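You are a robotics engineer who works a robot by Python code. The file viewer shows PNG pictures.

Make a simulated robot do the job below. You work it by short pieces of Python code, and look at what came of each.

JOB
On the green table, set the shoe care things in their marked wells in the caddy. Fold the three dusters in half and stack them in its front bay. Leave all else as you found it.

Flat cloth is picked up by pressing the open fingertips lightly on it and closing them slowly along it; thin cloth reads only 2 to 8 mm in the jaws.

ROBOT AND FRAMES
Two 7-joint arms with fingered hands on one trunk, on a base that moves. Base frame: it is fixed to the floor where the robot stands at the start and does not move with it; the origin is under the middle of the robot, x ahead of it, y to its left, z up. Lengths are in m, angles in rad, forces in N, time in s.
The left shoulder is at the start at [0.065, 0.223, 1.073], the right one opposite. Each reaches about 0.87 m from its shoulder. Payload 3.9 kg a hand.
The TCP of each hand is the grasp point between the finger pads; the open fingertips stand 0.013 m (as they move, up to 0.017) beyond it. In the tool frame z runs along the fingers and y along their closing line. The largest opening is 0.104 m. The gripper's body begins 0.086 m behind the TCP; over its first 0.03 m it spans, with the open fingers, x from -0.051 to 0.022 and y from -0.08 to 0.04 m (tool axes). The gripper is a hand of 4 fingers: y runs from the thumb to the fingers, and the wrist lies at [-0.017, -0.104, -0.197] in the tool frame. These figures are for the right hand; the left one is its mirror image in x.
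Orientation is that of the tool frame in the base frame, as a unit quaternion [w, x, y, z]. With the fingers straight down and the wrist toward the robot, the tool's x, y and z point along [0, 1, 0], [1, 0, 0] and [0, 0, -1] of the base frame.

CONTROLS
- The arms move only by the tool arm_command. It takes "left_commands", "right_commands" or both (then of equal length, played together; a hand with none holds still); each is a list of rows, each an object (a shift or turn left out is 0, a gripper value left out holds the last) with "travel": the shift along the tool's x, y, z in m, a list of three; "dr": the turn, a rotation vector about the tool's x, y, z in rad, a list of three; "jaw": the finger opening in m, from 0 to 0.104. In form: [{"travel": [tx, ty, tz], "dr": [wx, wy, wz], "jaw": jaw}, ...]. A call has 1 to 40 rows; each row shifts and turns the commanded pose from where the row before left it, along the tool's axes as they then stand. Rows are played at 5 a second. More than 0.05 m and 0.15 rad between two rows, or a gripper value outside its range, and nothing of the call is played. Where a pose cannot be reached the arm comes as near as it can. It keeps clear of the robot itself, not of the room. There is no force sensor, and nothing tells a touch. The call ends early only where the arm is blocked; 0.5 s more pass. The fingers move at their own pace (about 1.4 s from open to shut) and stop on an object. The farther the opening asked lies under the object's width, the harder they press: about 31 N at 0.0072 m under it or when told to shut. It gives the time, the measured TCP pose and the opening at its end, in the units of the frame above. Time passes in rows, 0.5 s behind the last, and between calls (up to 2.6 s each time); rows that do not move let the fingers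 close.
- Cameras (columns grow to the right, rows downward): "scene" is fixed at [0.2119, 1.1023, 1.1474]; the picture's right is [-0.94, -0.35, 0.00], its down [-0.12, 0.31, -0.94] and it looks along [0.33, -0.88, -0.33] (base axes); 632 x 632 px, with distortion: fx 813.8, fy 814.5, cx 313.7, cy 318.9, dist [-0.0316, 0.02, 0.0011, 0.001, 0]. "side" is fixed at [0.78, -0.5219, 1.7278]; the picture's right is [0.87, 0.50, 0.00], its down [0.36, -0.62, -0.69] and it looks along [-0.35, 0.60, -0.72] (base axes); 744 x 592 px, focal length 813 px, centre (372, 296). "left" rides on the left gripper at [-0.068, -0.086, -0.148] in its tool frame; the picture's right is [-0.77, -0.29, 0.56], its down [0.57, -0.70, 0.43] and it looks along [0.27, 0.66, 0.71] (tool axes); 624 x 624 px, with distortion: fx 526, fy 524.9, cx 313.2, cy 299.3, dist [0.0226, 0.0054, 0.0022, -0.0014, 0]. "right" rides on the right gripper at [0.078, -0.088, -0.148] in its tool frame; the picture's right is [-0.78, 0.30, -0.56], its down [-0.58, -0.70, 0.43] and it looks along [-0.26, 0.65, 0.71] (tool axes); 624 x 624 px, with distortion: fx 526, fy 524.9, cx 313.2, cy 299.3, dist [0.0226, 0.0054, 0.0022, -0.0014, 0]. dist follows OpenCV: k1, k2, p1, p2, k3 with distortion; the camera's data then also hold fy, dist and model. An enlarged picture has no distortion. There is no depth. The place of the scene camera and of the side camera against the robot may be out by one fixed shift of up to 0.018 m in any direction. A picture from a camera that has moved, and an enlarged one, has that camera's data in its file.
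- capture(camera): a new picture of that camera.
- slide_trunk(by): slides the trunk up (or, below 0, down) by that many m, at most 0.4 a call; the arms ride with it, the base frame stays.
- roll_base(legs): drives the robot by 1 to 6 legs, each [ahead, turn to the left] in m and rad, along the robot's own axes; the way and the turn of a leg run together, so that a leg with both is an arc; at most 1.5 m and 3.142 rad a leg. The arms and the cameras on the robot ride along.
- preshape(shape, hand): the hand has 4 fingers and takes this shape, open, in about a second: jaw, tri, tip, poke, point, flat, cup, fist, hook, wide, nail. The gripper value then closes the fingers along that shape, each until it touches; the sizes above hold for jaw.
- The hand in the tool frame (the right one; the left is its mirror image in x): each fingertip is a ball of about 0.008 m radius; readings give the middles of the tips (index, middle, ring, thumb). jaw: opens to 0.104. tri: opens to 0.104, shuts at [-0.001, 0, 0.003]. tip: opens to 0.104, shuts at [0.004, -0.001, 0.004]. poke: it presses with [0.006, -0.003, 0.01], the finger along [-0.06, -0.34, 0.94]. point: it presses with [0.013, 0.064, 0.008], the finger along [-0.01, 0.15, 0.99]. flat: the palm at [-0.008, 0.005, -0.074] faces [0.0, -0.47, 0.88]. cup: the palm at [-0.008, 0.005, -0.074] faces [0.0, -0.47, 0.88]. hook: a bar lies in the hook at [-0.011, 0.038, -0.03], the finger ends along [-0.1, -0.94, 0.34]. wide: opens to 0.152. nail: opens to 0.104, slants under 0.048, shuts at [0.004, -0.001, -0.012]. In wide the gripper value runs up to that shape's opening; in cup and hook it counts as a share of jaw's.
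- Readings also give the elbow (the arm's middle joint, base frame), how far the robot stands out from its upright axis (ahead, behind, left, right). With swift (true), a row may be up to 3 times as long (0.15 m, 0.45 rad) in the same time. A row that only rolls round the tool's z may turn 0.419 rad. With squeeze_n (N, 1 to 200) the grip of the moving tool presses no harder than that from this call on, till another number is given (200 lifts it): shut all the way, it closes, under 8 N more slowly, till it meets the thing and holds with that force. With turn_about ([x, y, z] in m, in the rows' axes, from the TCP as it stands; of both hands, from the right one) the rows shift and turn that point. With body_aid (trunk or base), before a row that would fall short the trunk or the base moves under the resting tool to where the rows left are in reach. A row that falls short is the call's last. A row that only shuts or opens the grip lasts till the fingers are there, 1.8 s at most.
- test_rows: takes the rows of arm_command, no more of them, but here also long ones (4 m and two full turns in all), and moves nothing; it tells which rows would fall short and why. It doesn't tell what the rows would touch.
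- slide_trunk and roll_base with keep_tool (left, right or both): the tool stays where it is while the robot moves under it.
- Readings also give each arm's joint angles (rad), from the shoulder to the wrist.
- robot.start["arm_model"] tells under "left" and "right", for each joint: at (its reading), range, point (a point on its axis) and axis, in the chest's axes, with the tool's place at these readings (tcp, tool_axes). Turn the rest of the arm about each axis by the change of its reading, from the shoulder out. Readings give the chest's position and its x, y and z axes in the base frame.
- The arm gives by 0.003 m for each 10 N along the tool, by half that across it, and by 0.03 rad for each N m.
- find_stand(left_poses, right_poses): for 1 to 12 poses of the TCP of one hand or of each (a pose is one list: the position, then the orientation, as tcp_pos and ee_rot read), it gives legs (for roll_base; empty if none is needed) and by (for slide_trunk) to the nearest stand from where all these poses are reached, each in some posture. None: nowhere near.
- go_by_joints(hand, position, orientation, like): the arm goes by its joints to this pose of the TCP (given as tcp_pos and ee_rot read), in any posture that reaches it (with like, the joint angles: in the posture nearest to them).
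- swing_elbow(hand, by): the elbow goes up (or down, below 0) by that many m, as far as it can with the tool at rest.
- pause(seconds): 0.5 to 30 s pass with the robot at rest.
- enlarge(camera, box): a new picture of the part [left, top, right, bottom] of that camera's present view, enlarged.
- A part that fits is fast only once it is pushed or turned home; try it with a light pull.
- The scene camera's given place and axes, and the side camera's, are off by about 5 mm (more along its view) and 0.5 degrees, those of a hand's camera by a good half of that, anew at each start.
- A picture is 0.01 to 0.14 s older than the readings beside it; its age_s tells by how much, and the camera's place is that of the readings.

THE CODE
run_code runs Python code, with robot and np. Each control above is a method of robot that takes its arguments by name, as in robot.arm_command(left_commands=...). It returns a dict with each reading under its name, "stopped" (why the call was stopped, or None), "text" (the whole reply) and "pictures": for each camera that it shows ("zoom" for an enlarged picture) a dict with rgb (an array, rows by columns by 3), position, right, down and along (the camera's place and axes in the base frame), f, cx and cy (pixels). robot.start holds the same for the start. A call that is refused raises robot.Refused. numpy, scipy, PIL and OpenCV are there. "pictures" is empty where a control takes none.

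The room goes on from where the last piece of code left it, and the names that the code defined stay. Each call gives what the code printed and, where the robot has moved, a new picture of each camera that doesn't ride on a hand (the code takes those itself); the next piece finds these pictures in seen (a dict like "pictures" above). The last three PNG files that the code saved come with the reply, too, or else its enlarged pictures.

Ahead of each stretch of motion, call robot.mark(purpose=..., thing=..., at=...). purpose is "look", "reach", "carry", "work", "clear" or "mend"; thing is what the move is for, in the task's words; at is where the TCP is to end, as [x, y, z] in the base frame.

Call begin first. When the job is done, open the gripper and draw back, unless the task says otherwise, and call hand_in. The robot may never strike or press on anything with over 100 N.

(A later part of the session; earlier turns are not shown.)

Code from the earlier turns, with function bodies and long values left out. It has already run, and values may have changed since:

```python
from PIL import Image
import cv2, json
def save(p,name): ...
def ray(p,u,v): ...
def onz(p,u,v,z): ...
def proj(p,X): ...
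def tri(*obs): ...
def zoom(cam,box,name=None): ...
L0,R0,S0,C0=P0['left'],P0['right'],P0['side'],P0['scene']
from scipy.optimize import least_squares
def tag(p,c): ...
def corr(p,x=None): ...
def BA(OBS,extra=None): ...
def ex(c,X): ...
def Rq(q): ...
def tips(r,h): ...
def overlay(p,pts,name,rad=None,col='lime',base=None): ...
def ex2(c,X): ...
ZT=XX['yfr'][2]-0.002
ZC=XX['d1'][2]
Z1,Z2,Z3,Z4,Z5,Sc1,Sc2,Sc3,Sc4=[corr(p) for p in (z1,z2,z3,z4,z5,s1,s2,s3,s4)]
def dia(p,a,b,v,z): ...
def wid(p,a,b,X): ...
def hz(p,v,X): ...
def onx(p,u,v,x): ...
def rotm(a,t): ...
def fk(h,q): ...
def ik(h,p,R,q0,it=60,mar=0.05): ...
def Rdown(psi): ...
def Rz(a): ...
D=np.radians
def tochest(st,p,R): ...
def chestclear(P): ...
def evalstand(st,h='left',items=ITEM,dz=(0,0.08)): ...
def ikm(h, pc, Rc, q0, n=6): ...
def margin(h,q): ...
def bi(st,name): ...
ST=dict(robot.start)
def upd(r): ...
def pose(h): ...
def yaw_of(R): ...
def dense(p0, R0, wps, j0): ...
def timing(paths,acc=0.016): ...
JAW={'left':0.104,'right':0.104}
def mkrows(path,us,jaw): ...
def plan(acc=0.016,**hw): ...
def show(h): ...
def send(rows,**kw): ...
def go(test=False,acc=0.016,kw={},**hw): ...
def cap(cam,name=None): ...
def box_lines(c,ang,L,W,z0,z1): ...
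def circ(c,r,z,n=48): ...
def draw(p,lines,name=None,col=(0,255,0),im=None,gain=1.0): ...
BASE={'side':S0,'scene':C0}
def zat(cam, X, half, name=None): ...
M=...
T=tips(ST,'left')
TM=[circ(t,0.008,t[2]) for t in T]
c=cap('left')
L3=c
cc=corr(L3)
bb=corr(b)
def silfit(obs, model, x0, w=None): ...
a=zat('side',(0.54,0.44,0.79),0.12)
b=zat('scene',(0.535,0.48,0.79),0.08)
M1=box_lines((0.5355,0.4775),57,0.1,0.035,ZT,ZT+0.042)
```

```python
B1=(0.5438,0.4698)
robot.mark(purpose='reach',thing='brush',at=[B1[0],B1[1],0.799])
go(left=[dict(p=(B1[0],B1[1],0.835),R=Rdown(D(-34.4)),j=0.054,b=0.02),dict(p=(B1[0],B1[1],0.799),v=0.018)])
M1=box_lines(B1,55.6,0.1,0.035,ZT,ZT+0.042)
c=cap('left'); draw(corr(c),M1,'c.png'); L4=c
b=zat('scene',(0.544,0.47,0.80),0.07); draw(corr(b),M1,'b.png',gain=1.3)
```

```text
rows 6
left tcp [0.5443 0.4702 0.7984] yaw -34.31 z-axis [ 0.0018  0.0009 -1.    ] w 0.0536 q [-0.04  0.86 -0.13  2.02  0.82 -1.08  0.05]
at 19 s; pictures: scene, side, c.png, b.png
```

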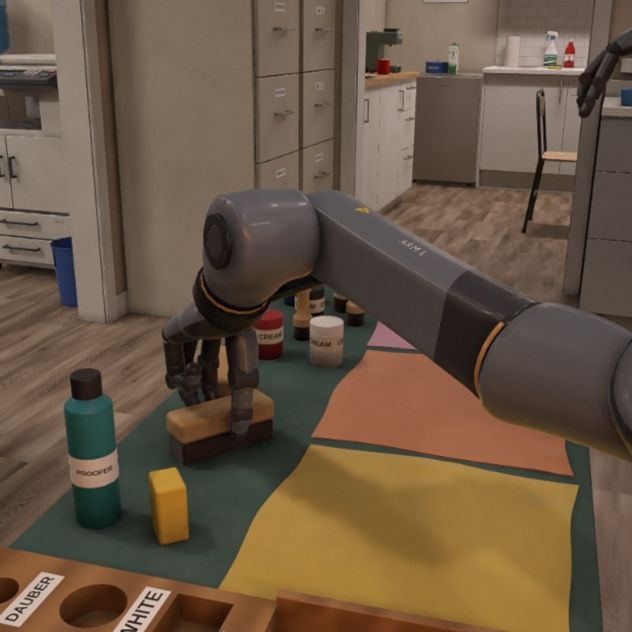

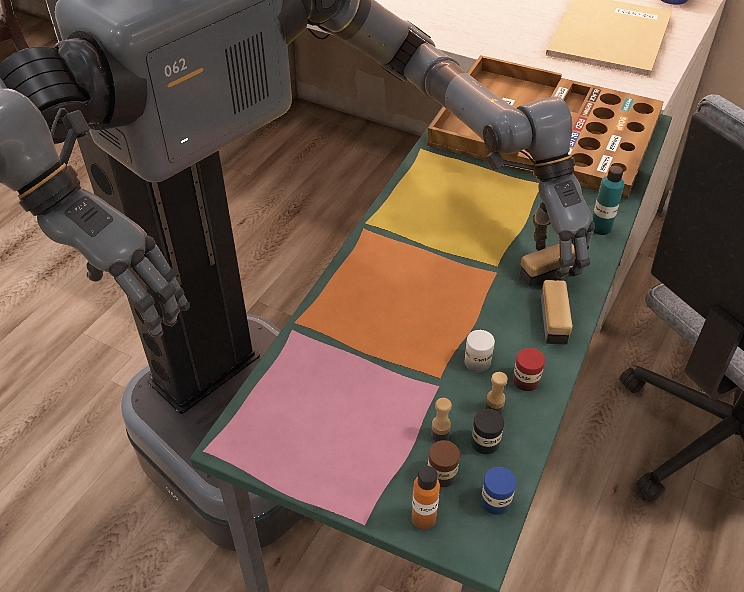

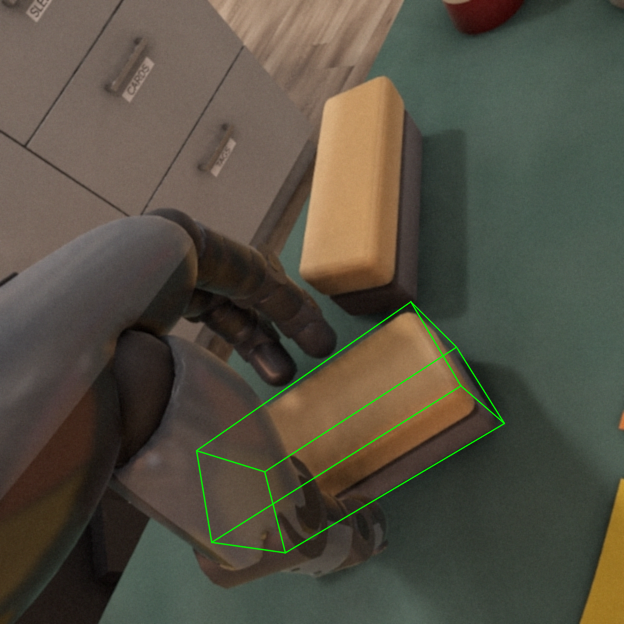

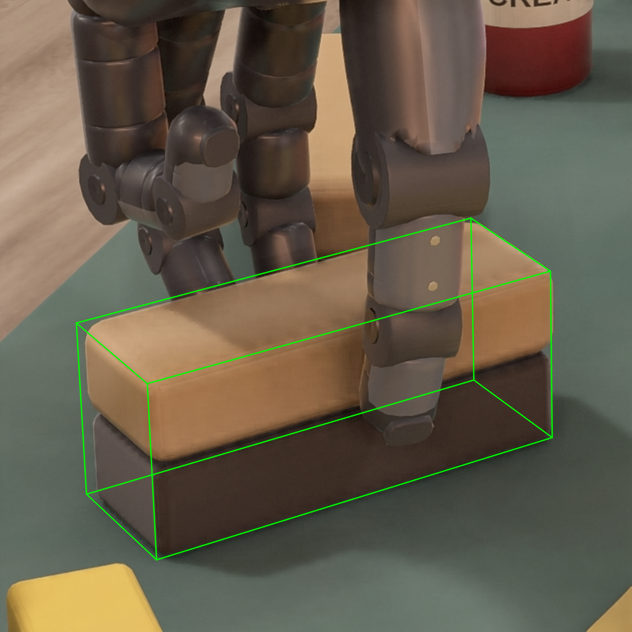

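```python
def grip(h='left',n=15,j=0.0):
    r=upd(robot.arm_command(**{h+'_commands':[{'jaw':j}]},squeeze_n=n)); JAW[h]=ST[h+'_gripper_width']
    print('gripped',ST[h+'_gripper_width'],ST[h+'_fingertips']); return r
grip()
G=pose('left'); L5=cap('left')
WA=(0.4221,0.7703); WB=(0.4066,0.9447); WS=(0.4143,0.8576)
robot.mark(purpose='carry',thing='brush',at=[WA[0],WA[1],0.811])
if ST['left_gripper_width']>0.025:
    go(left=[dict(p=(B1[0],B1[1],0.89),b=0.05),dict(p=(WA[0],WA[1],0.89),R=Rdown(D(5.6)),b=0.04),dict(p=(WA[0],WA[1],0.843),v=0.02)])
    print(ST['left_fingertips'])
def held(lines,G,h='left'):
    p,R=pose(h); return [(l-G[0])@G[1]@R.T+p for l in lines]
MW=box_lines(WA,95.6,0.1045,0.039,ZC,ZC)[:1]
def views(Mo,Mw,X,half=0.08,scene=True):
    global va,vb,vc
    va=zat('side',X,half); im=draw(corr(va),Mo,gain=1.3); draw(corr(va),Mw,'a.png',(0,255,255),im)
    if scene:
        vb=zat('scene',X,half); im=draw(corr(vb),Mo,gain=1.3); draw(corr(vb),Mw,'b.png',(0,255,255),im)
    vc=zat('left',X,half*0.8); im=draw(corr(vc),Mo,gain=1.2); draw(corr(vc),Mw,'c.png',(0,255,255),im)
views(held(M1,G),MW,(WA[0],WA[1],0.81))
```

```text
gripped 0.0304 [[-0.0087, 0.0219, 0.004], [0.0113, 0.022, 0.0037], [0.0303, -0.0061, -0.0573], [0.0008, -0.0252, 0.003]]
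rows 13
left tcp [0.4218 0.7699 0.8426] yaw 5.51 z-axis [ 0.0027  0.003  -1.    ] w 0.0304 q [-0.62  0.68  0.65  2.1   0.87 -1.15  0.09]
[[-0.0087, 0.0219, 0.004], [0.0113, 0.022, 0.0037], [0.0305, -0.0047, -0.0645], [0.0008, -0.0252, 0.003]]
at 23 s; pictures: scene, side, a.png, b.png, c.png
```

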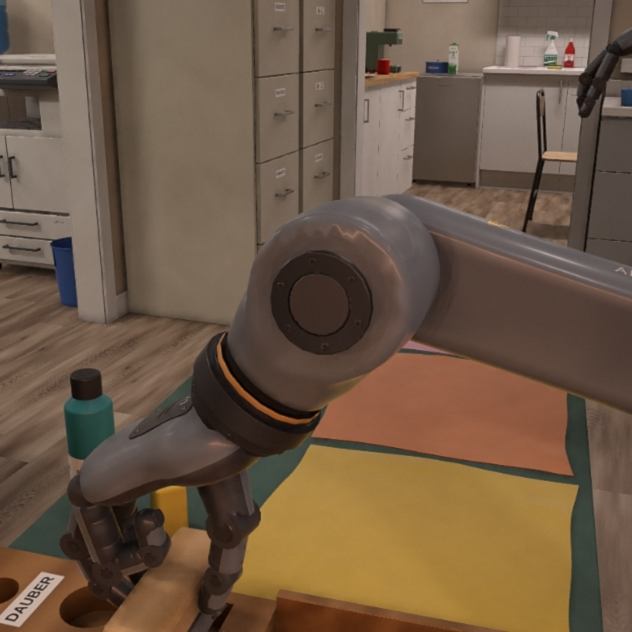

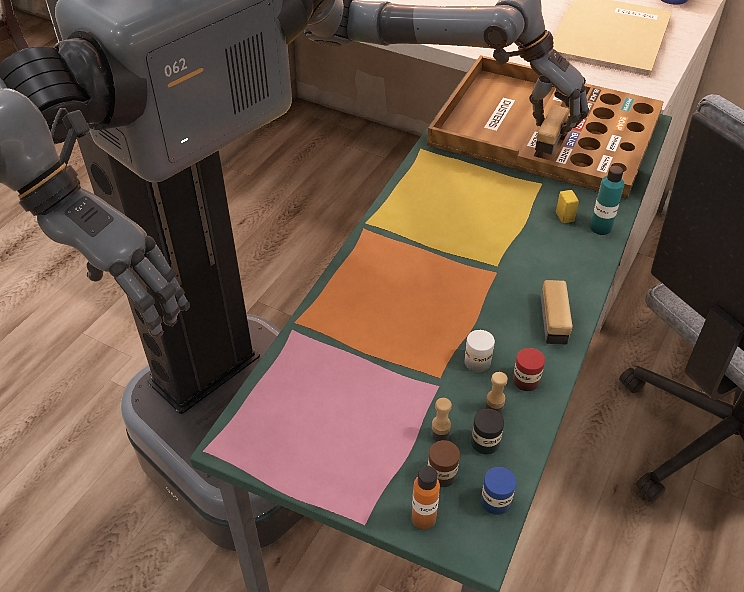

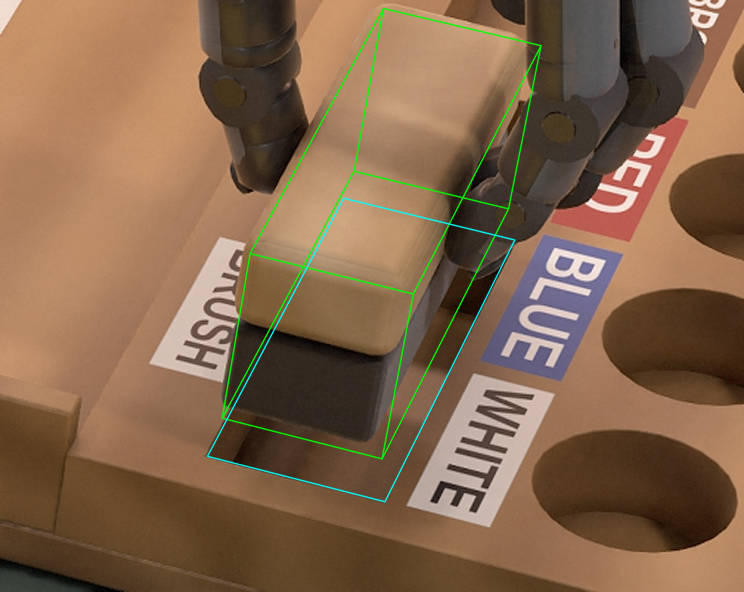

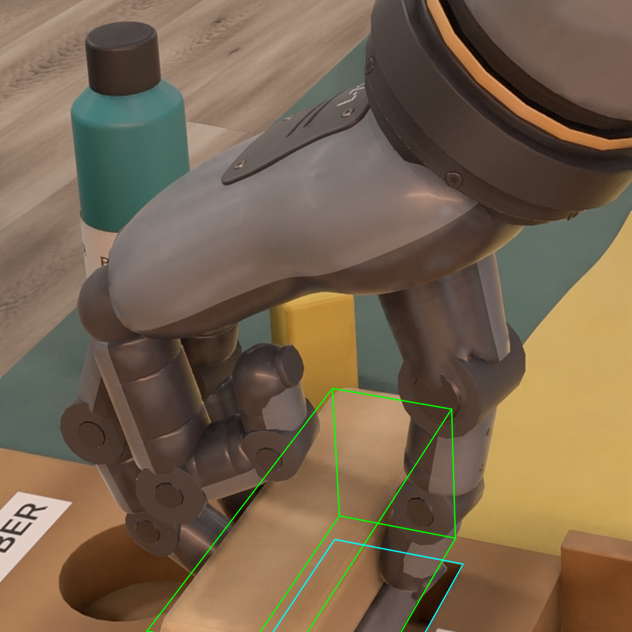

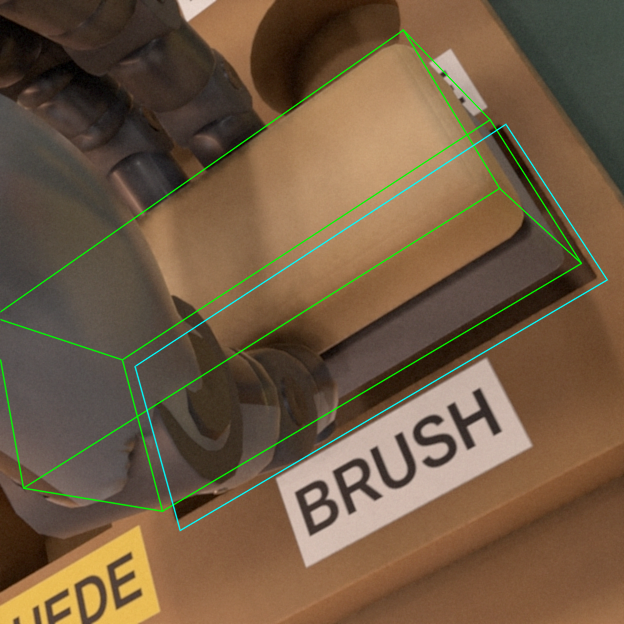

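```python
tx,ty=0.4240,0.7712
go(left=[dict(p=(tx,ty,0.837),R=Rdown(D(5.6)),b=0.002,v=0.008),dict(p=(tx,ty,0.810),v=0.008)])
print(ST['left_fingertips'])
views(held(M1,G),MW,(WA[0],WA[1],0.80),scene=False)
```

```text
rows 5
left tcp [0.4249 0.7714 0.8103] yaw 5.51 z-axis [ 0.0027  0.003  -1.    ] w 0.0304 q [-0.6   0.66  0.59  2.04  0.83 -1.09  0.07]
[[-0.0087, 0.0219, 0.004], [0.0113, 0.022, 0.0037], [0.0305, -0.0047, -0.0645], [0.0008, -0.0252, 0.003]]
at 25 s; pictures: scene, side, a.png, c.png
```

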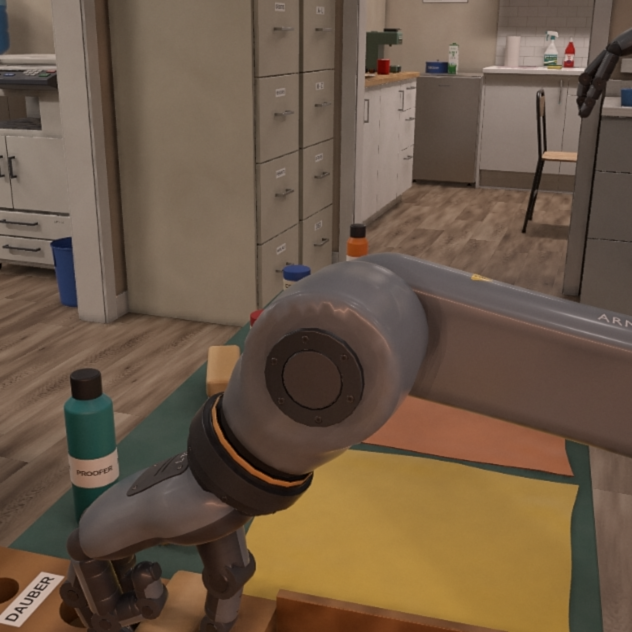

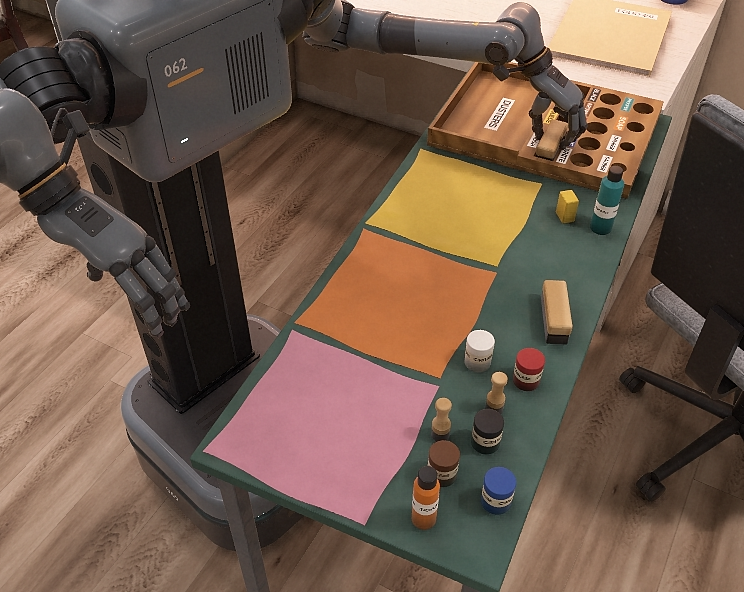

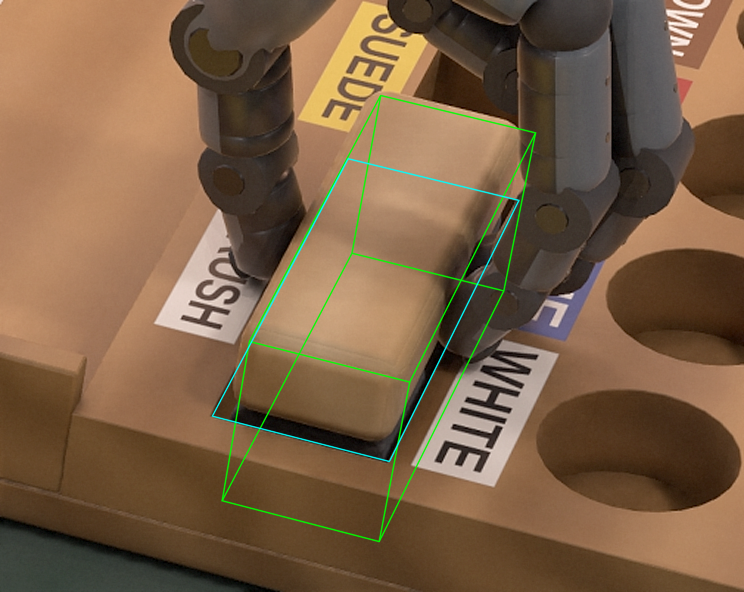

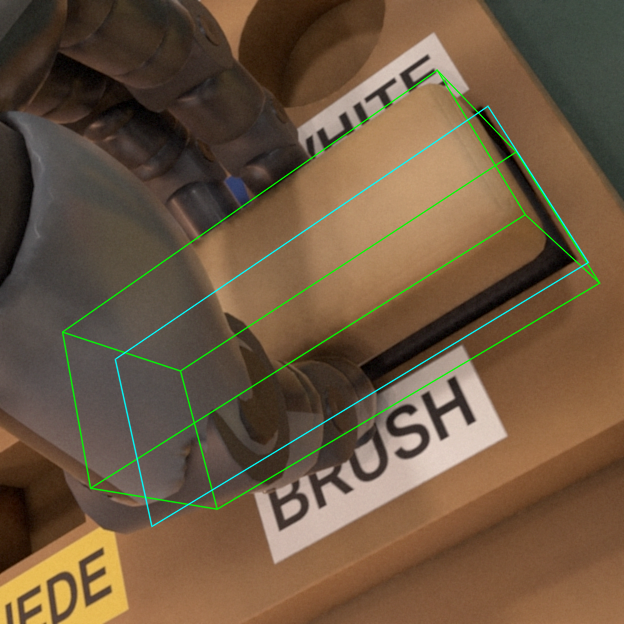

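```python
def release(j,h='left'):
    r=upd(robot.arm_command(**{h+'_commands':[{'jaw':j}]})); JAW[h]=j; return r
B2=(0.5893,0.3727)
robot.mark(purpose='clear',thing='brush',at=[tx,ty,0.88])
release(0.054)
robot.mark(purpose='reach',thing='second brush',at=[B2[0],B2[1],0.799])
go(left=[dict(p=(tx,ty,0.885),b=0.04),dict(p=(0.47,0.58,0.89),R=Rdown(D(14)),b=0.1),dict(p=(B2[0],B2[1],0.88),R=Rdown(D(27)),b=0.04),dict(p=(B2[0],B2[1],0.835),v=0.025)])
M2=box_lines(B2,117,0.1,0.035,ZT,ZT+0.042)
views(M2,[],(B2[0],B2[1],0.79),0.09)
```

```text
rows 15
left tcp [0.5906 0.3733 0.8372] yaw 27.07 z-axis [ 0.0055  0.0013 -1.    ] w 0.054 q [ 0.4   0.56 -0.53  1.82  0.06 -1.69  1.31]
at 30 s; pictures: scene, side, a.png, b.png, c.png
```

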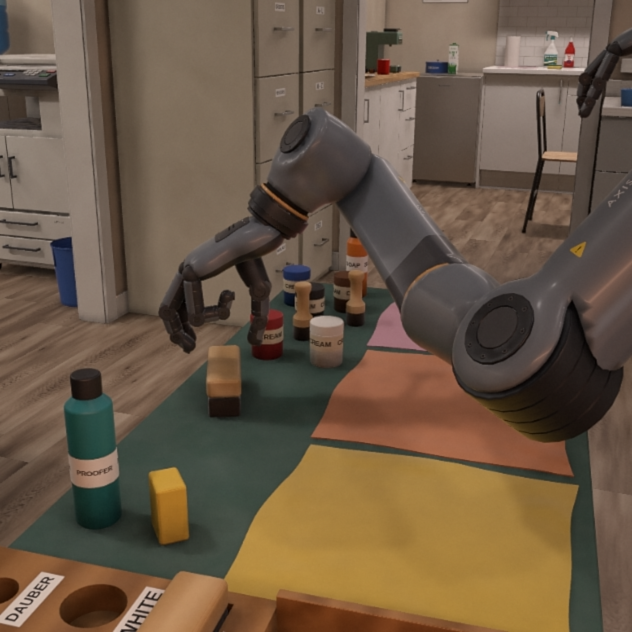

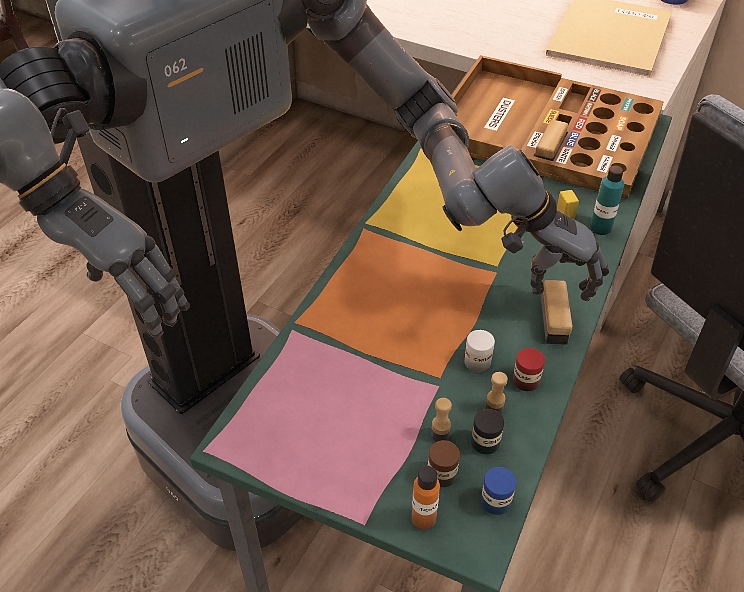

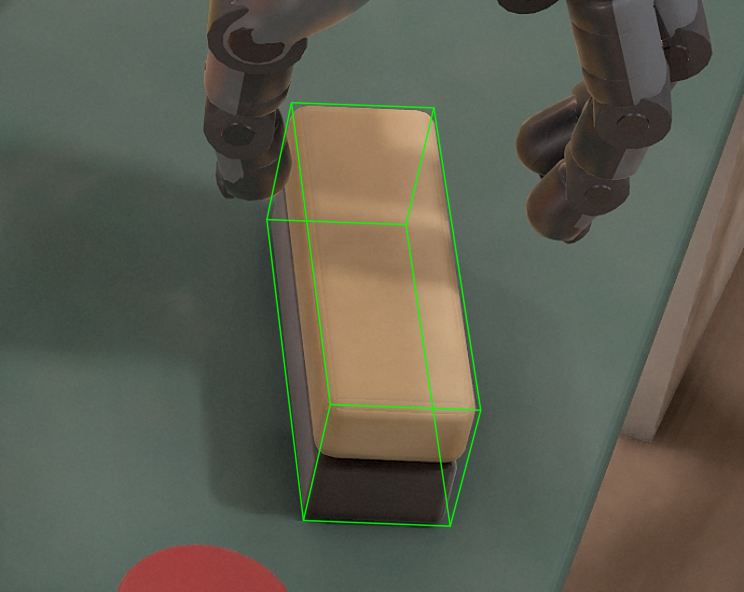

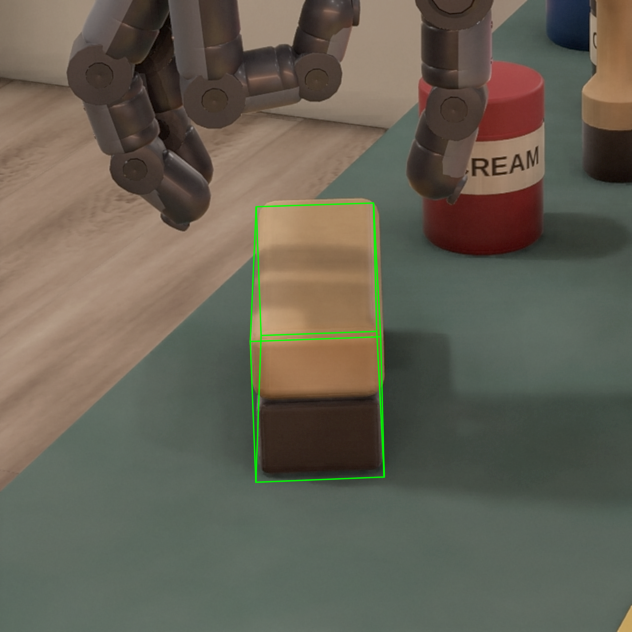

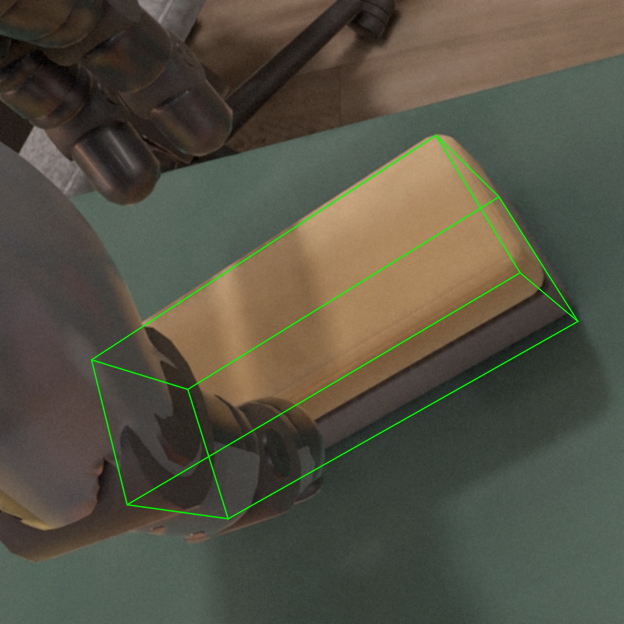

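```python
go(left=[dict(p=(0.5908,0.3727,0.7985),R=Rdown(D(27)),v=0.018)])
grip()
G=pose('left')
robot.mark(purpose='carry',thing='second brush',at=[WB[0],WB[1],0.81])
if ST['left_gripper_width']>0.025:
    go(left=[dict(p=(0.585,0.38,0.895),b=0.06),dict(p=(0.45,0.60,0.905),R=Rdown(D(15)),b=0.1),dict(p=(WB[0]+0.0016,WB[1],0.895),R=Rdown(D(5.7)),b=0.045),dict(p=(WB[0]+0.0016,WB[1],0.840),v=0.02)])
    print(ST['left_fingertips'],ST['left_elbow'])
def toolbox(x,y,ztop,L,W,H,h='left',ang=0):
    p,R=pose(h); return [l@R.T+p for l in box_lines((x,y),ang,L,W,ztop,ztop+H)]
MW=box_lines(WB,95.7,0.1048,0.039,ZC,ZC)[:1]
views(toolbox(0,-0.0016,-0.0065,0.1,0.035,0.042),MW,(WB[0],WB[1],0.81),scene=False)
```

```text
rows 3
left tcp [0.5905 0.3724 0.7988] yaw 27.07 z-axis [-0.001  -0.0017 -1.    ] w 0.054 q [ 0.37  0.55 -0.56  1.76  0.04 -1.61  1.34]
gripped 0.0292 [[-0.0081, 0.0205, 0.0034], [0.0113, 0.022, 0.0046], [0.0302, -0.0068, -0.0594], [-0.0003, -0.026, 0.003]]
rows 20
left tcp [0.4082 0.9453 0.8376] yaw 6.00 z-axis [-0.0028 -0.0001 -1.    ] w 0.0284 q [-0.45  0.86  0.85  1.49  1.16 -1.18 -0.4 ]
[[-0.0081, 0.0205, 0.0034], [0.0103, 0.0215, 0.0038], [0.03, -0.0035, -0.0637], [-0.0003, -0.026, 0.003]] [0.0409, 0.7181, 0.995]
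at 37 s; pictures: scene, side, a.png, c.png
```

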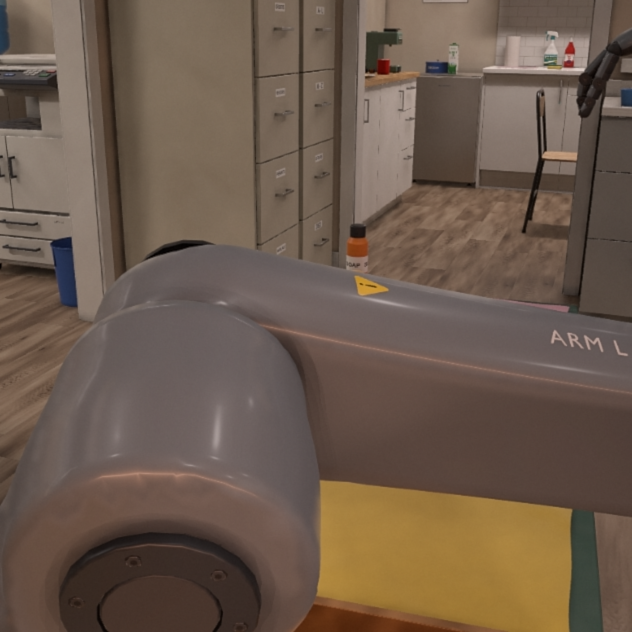

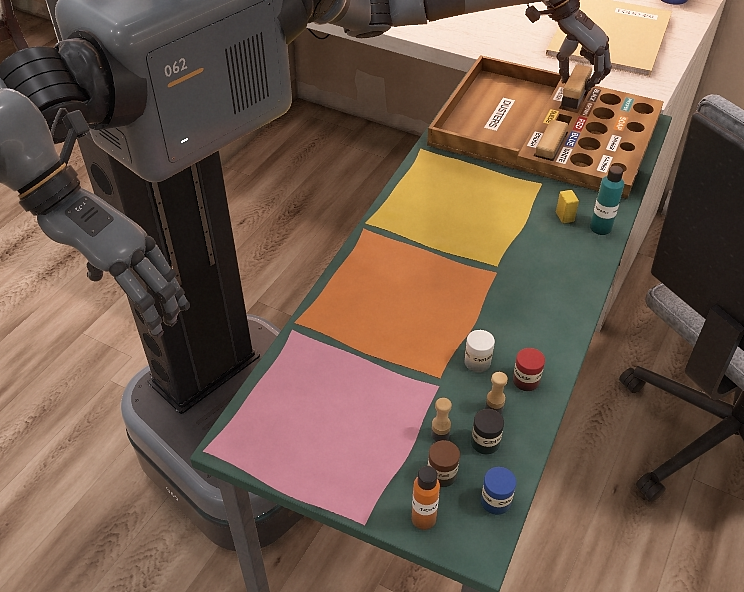

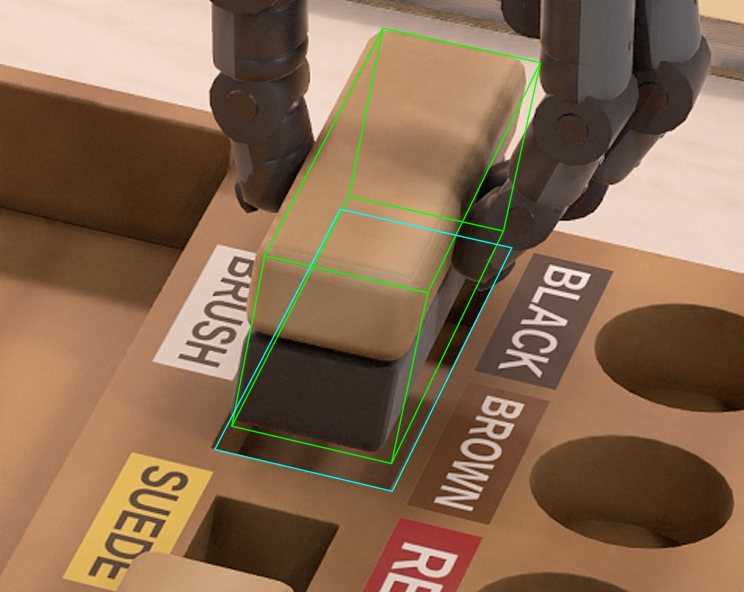

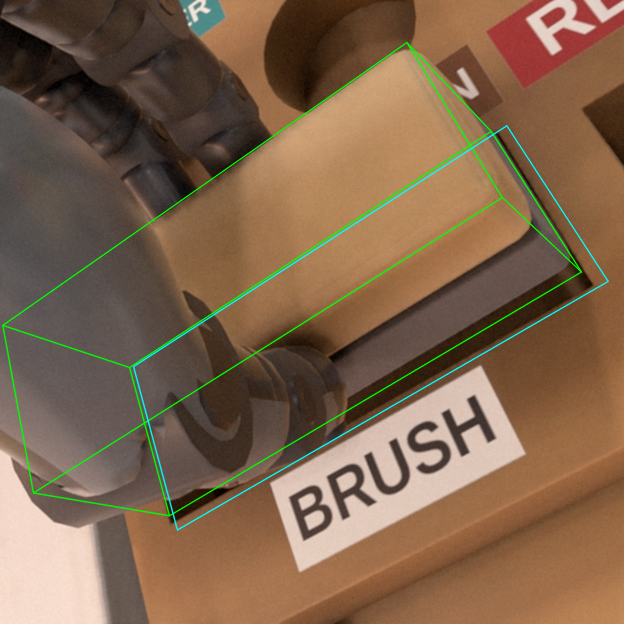

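```python
def lower(dx,dy,z,h='left',dpsi=0,drop=0.002,v=0.008):
    p,R=pose(h); R=Rz(D(dpsi))@R
    return go(**{h:[dict(p=p+[dx,dy,-drop],R=R,b=0.001,v=0.005),dict(p=(p[0]+dx,p[1]+dy,z),v=v)]})
lower(0.0008,0.0021,0.8095,dpsi=-0.2)
print(ST['left_fingertips'])
views(toolbox(0,-0.0016,-0.0065,0.1,0.035,0.042),MW,(WB[0],WB[1],0.80),scene=False)
```

```text
rows 5
left tcp [0.4083 0.9473 0.8095] yaw 5.51 z-axis [-0.0028 -0.0001 -1.    ] w 0.0284 q [-0.42  0.84  0.82  1.43  1.15 -1.14 -0.46]
[[-0.0081, 0.0205, 0.0034], [0.0103, 0.0215, 0.0038], [0.03, -0.0035, -0.0637], [-0.0003, -0.026, 0.003]]
at 38 s; pictures: scene, side, a.png, c.png
```

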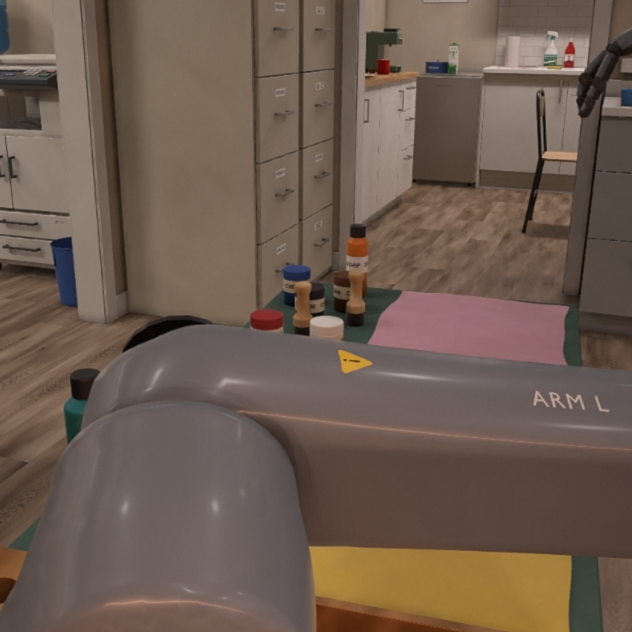

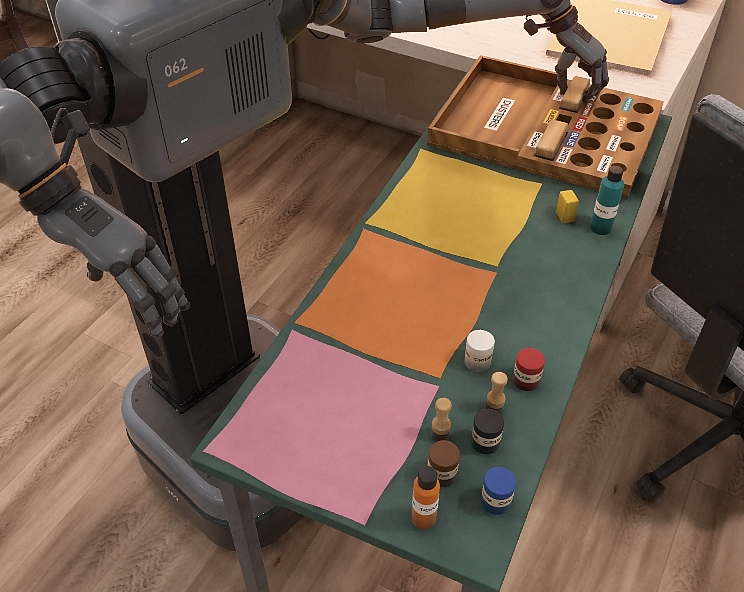

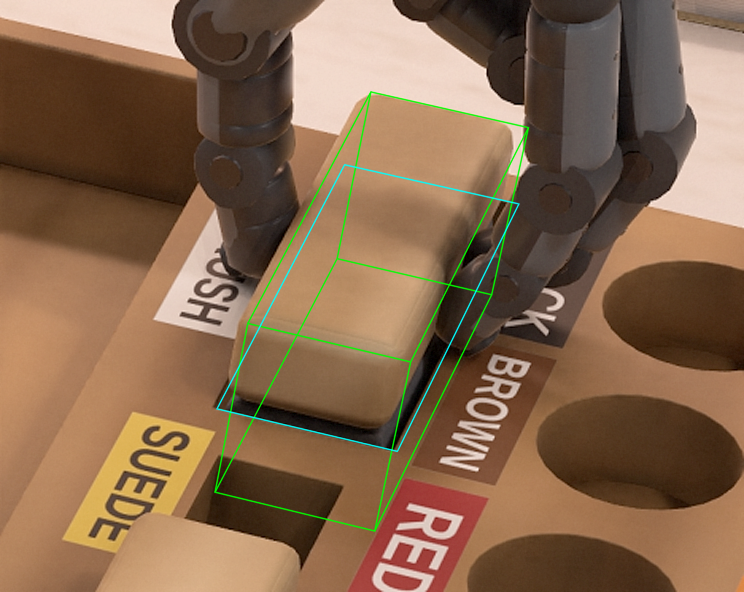

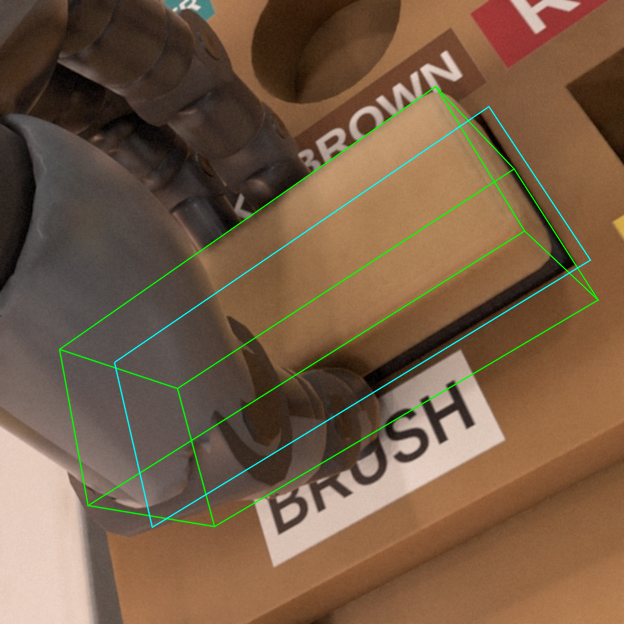

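```python
def cyl(c,r,z0,z1): return [circ(c,r,z0),circ(c,r,z1)]
JAR={'white':(0.5202,0.2323),'red':(0.5979,0.2360),'black':(0.591,0.1065),'brown':(0.561,0.0309),'blue':(0.6407,0.0308)}
WELL={'black':(0.4705,0.9770),'brown':(0.4758,0.9201),'red':(0.4810,0.8637),'blue':(0.4861,0.8071),'white':(0.4913,0.7506),'proofer':(0.5397,0.9774),'soap':(0.5462,0.9053),'d2':(0.5528,0.8341),'d1':(0.5597,0.7627)}
def leave_to(name,prev,xy,psi,jaw,zh,zg,jrel,ztr=0.915,via=(0.46,0.58)):
    p,R=pose('left')
    robot.mark(purpose='clear',thing=prev,at=[p[0],p[1],ztr])
    release(jrel)
    robot.mark(purpose='reach',thing=name,at=[xy[0],xy[1],zg])
    y0=yaw_of(R)
    w=[dict(p=(p[0],p[1],ztr),b=min(0.045,max(0.01,ztr-p[2]-0.035)))]
    if via: w.append(dict(p=(via[0],via[1],ztr+0.005),R=Rdown(D(0.5*(y0+psi))),b=0.15,j=jaw))
    w+=[dict(p=(xy[0],xy[1],ztr),R=Rdown(D(psi)),b=0.04,j=jaw),dict(p=(xy[0],xy[1],zh),v=0.025)]
    go(left=w); print('elbow',ST['left_elbow'])
leave_to('white cream','second brush',JAR['white'],-25,0.058,0.848,0.809,0.054)
MJ=sum([cyl(JAR[k],0.0204,ZT,0.8173) for k in JAR],[])
views(MJ,[],(0.55,0.22,0.80),0.09)
```

```text
rows 23
left tcp [0.5205 0.2325 0.8512] yaw -25.00 z-axis [ 0.0066 -0.0029 -1.    ] w 0.0586 q [ 0.47  0.66 -0.73  2.04  0.36 -1.38  0.82]
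elbow [0.2619, 0.5829, 0.951]
at 45 s; pictures: scene, side, a.png, b.png, c.png
```

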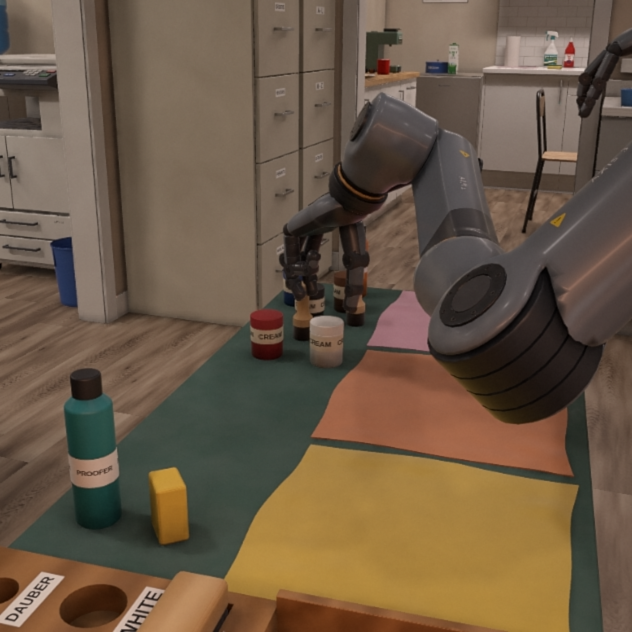

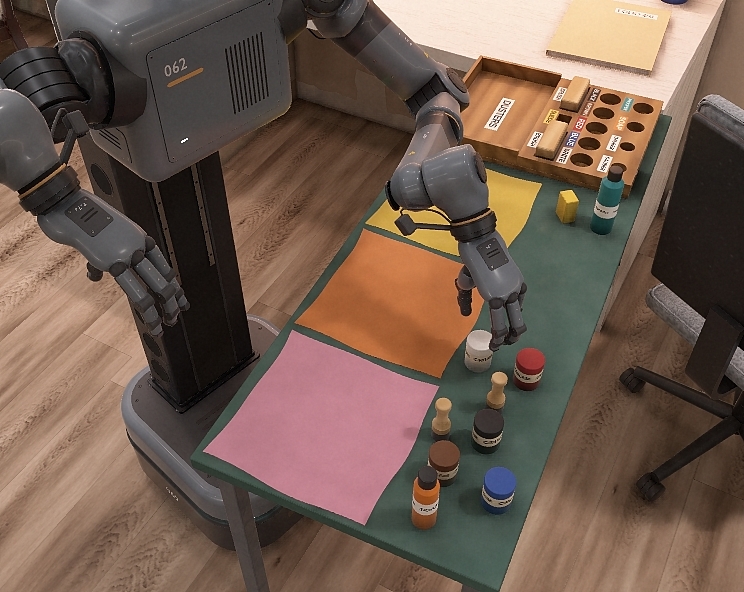

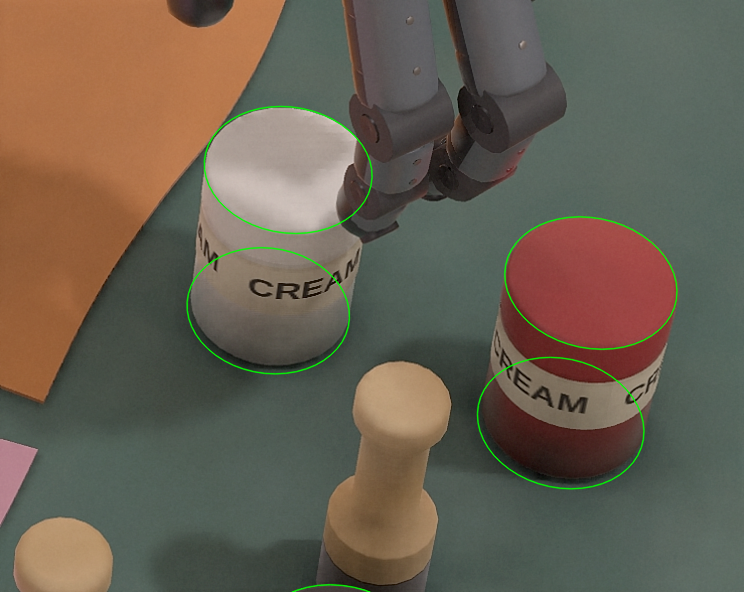

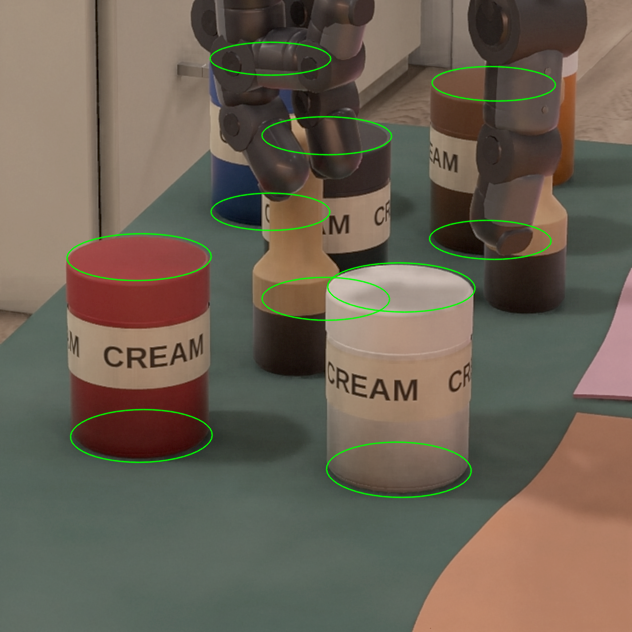

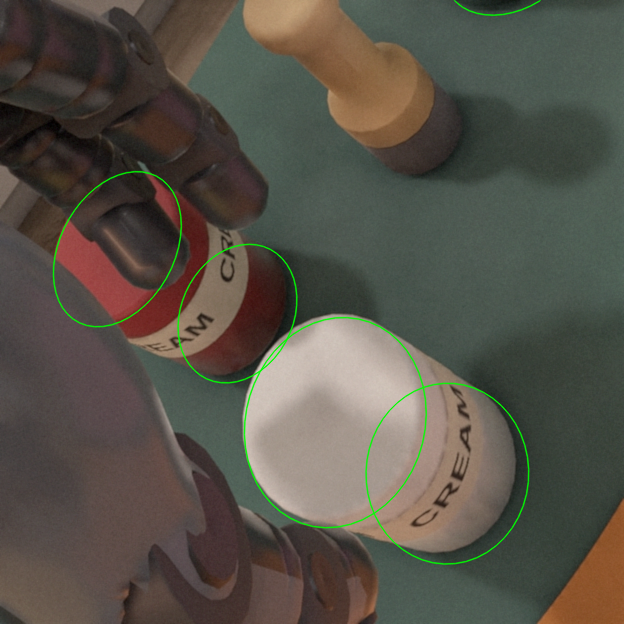

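```python
def carry(name,well,psi,zh,zseat,ztr=0.92,via=(0.46,0.58),off=(0.0015,0.0012),wmin=0.025):
    p,R=pose('left'); y0=yaw_of(R)
    if ST['left_gripper_width']<wmin: print('nothing held'); return
    t=np.array(ST['left_fingertips']); mid=0.5*(0.5*(t[0,1]+t[1,1])+t[3,1]); print('mid',mid)
    x,y=well[0]+off[0],well[1]+off[1]
    robot.mark(purpose='carry',thing=name,at=[x,y,zseat])
    w=[dict(p=(p[0],p[1],ztr),b=min(0.04,max(0.01,ztr-p[2]-0.06)))]
    if via: w.append(dict(p=(via[0],via[1],ztr+0.005),R=Rdown(D(0.5*(y0+psi))),b=0.15))
    w+=[dict(p=(x,y,ztr),R=Rdown(D(psi)),b=0.03),dict(p=(x,y,zh),v=0.02)]
    go(left=w); print(ST['left_fingertips'],ST['left_elbow'])
go(left=[dict(p=(0.5212,0.2320,0.809),R=Rdown(D(-25)),v=0.018)])
grip()
G=pose('left')
carry('white cream',WELL['white'],5.5,0.852,0.820)
LAB=[[(133,57),(169,65),(136,125),(100,116)],[(90,162),(131,171),(96,236),(55,225)],[(293,61),(332,70),(303,129),(262,120)],[(259,127),(301,136),(270,198),(229,188)],[(226,194),(268,204),(236,269),(193,259)],[(190,266),(233,276),(200,344),(156,333)],[(152,340),(196,351),(162,421),(116,410)],[(449,105),(488,113),(461,174),(421,165)],[(417,192),(459,201),(429,266),(387,256)],[(384,284),(426,293),(395,362),(353,351)],[(341,379),(382,389),(353,462),(309,450)]]
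LAB=[np.array([onz(Z4,u,v,ZC) for u,v in c+c[:1]]) for c in LAB]
WR={'black':.0218,'brown':.0218,'red':.0218,'blue':.0218,'white':.0218,'proofer':.021,'soap':.018,'d1':.0148,'d2':.0148}
CAD=LAB+[circ(WELL[k],WR[k],ZC) for k in WELL]
views(held(cyl(JAR['white'],0.0204,ZT,0.8173),G),CAD,(*WELL['white'],0.82),0.075,scene=True)
```

```text
rows 4
left tcp [0.5214 0.2315 0.8096] yaw -25.00 z-axis [-0.0012 -0.0055 -1.    ] w 0.0586 q [ 0.43  0.65 -0.78  1.97  0.31 -1.28  0.83]
gripped 0.0346 [[-0.0092, 0.0221, 0.0043], [0.0107, 0.0223, 0.0039], [0.0298, -0.0069, -0.0543], [-0.0002, -0.0291, 0.0014]]
mid -0.00345
rows 19
left tcp [0.4923 0.7514 0.8536] yaw 5.19 z-axis [-0.0044  0.004  -1.    ] w 0.031 q [-0.42  0.82  0.52  1.97  0.83 -1.19  0.2 ]
[[-0.0092, 0.0221, 0.0043], [0.0107, 0.0223, 0.0039], [0.0299, -0.0048, -0.0643], [-0.0002, -0.0277, 0.0025]] [0.0479, 0.7059, 0.977]
at 52 s; pictures: scene, side, a.png, b.png, c.png
```

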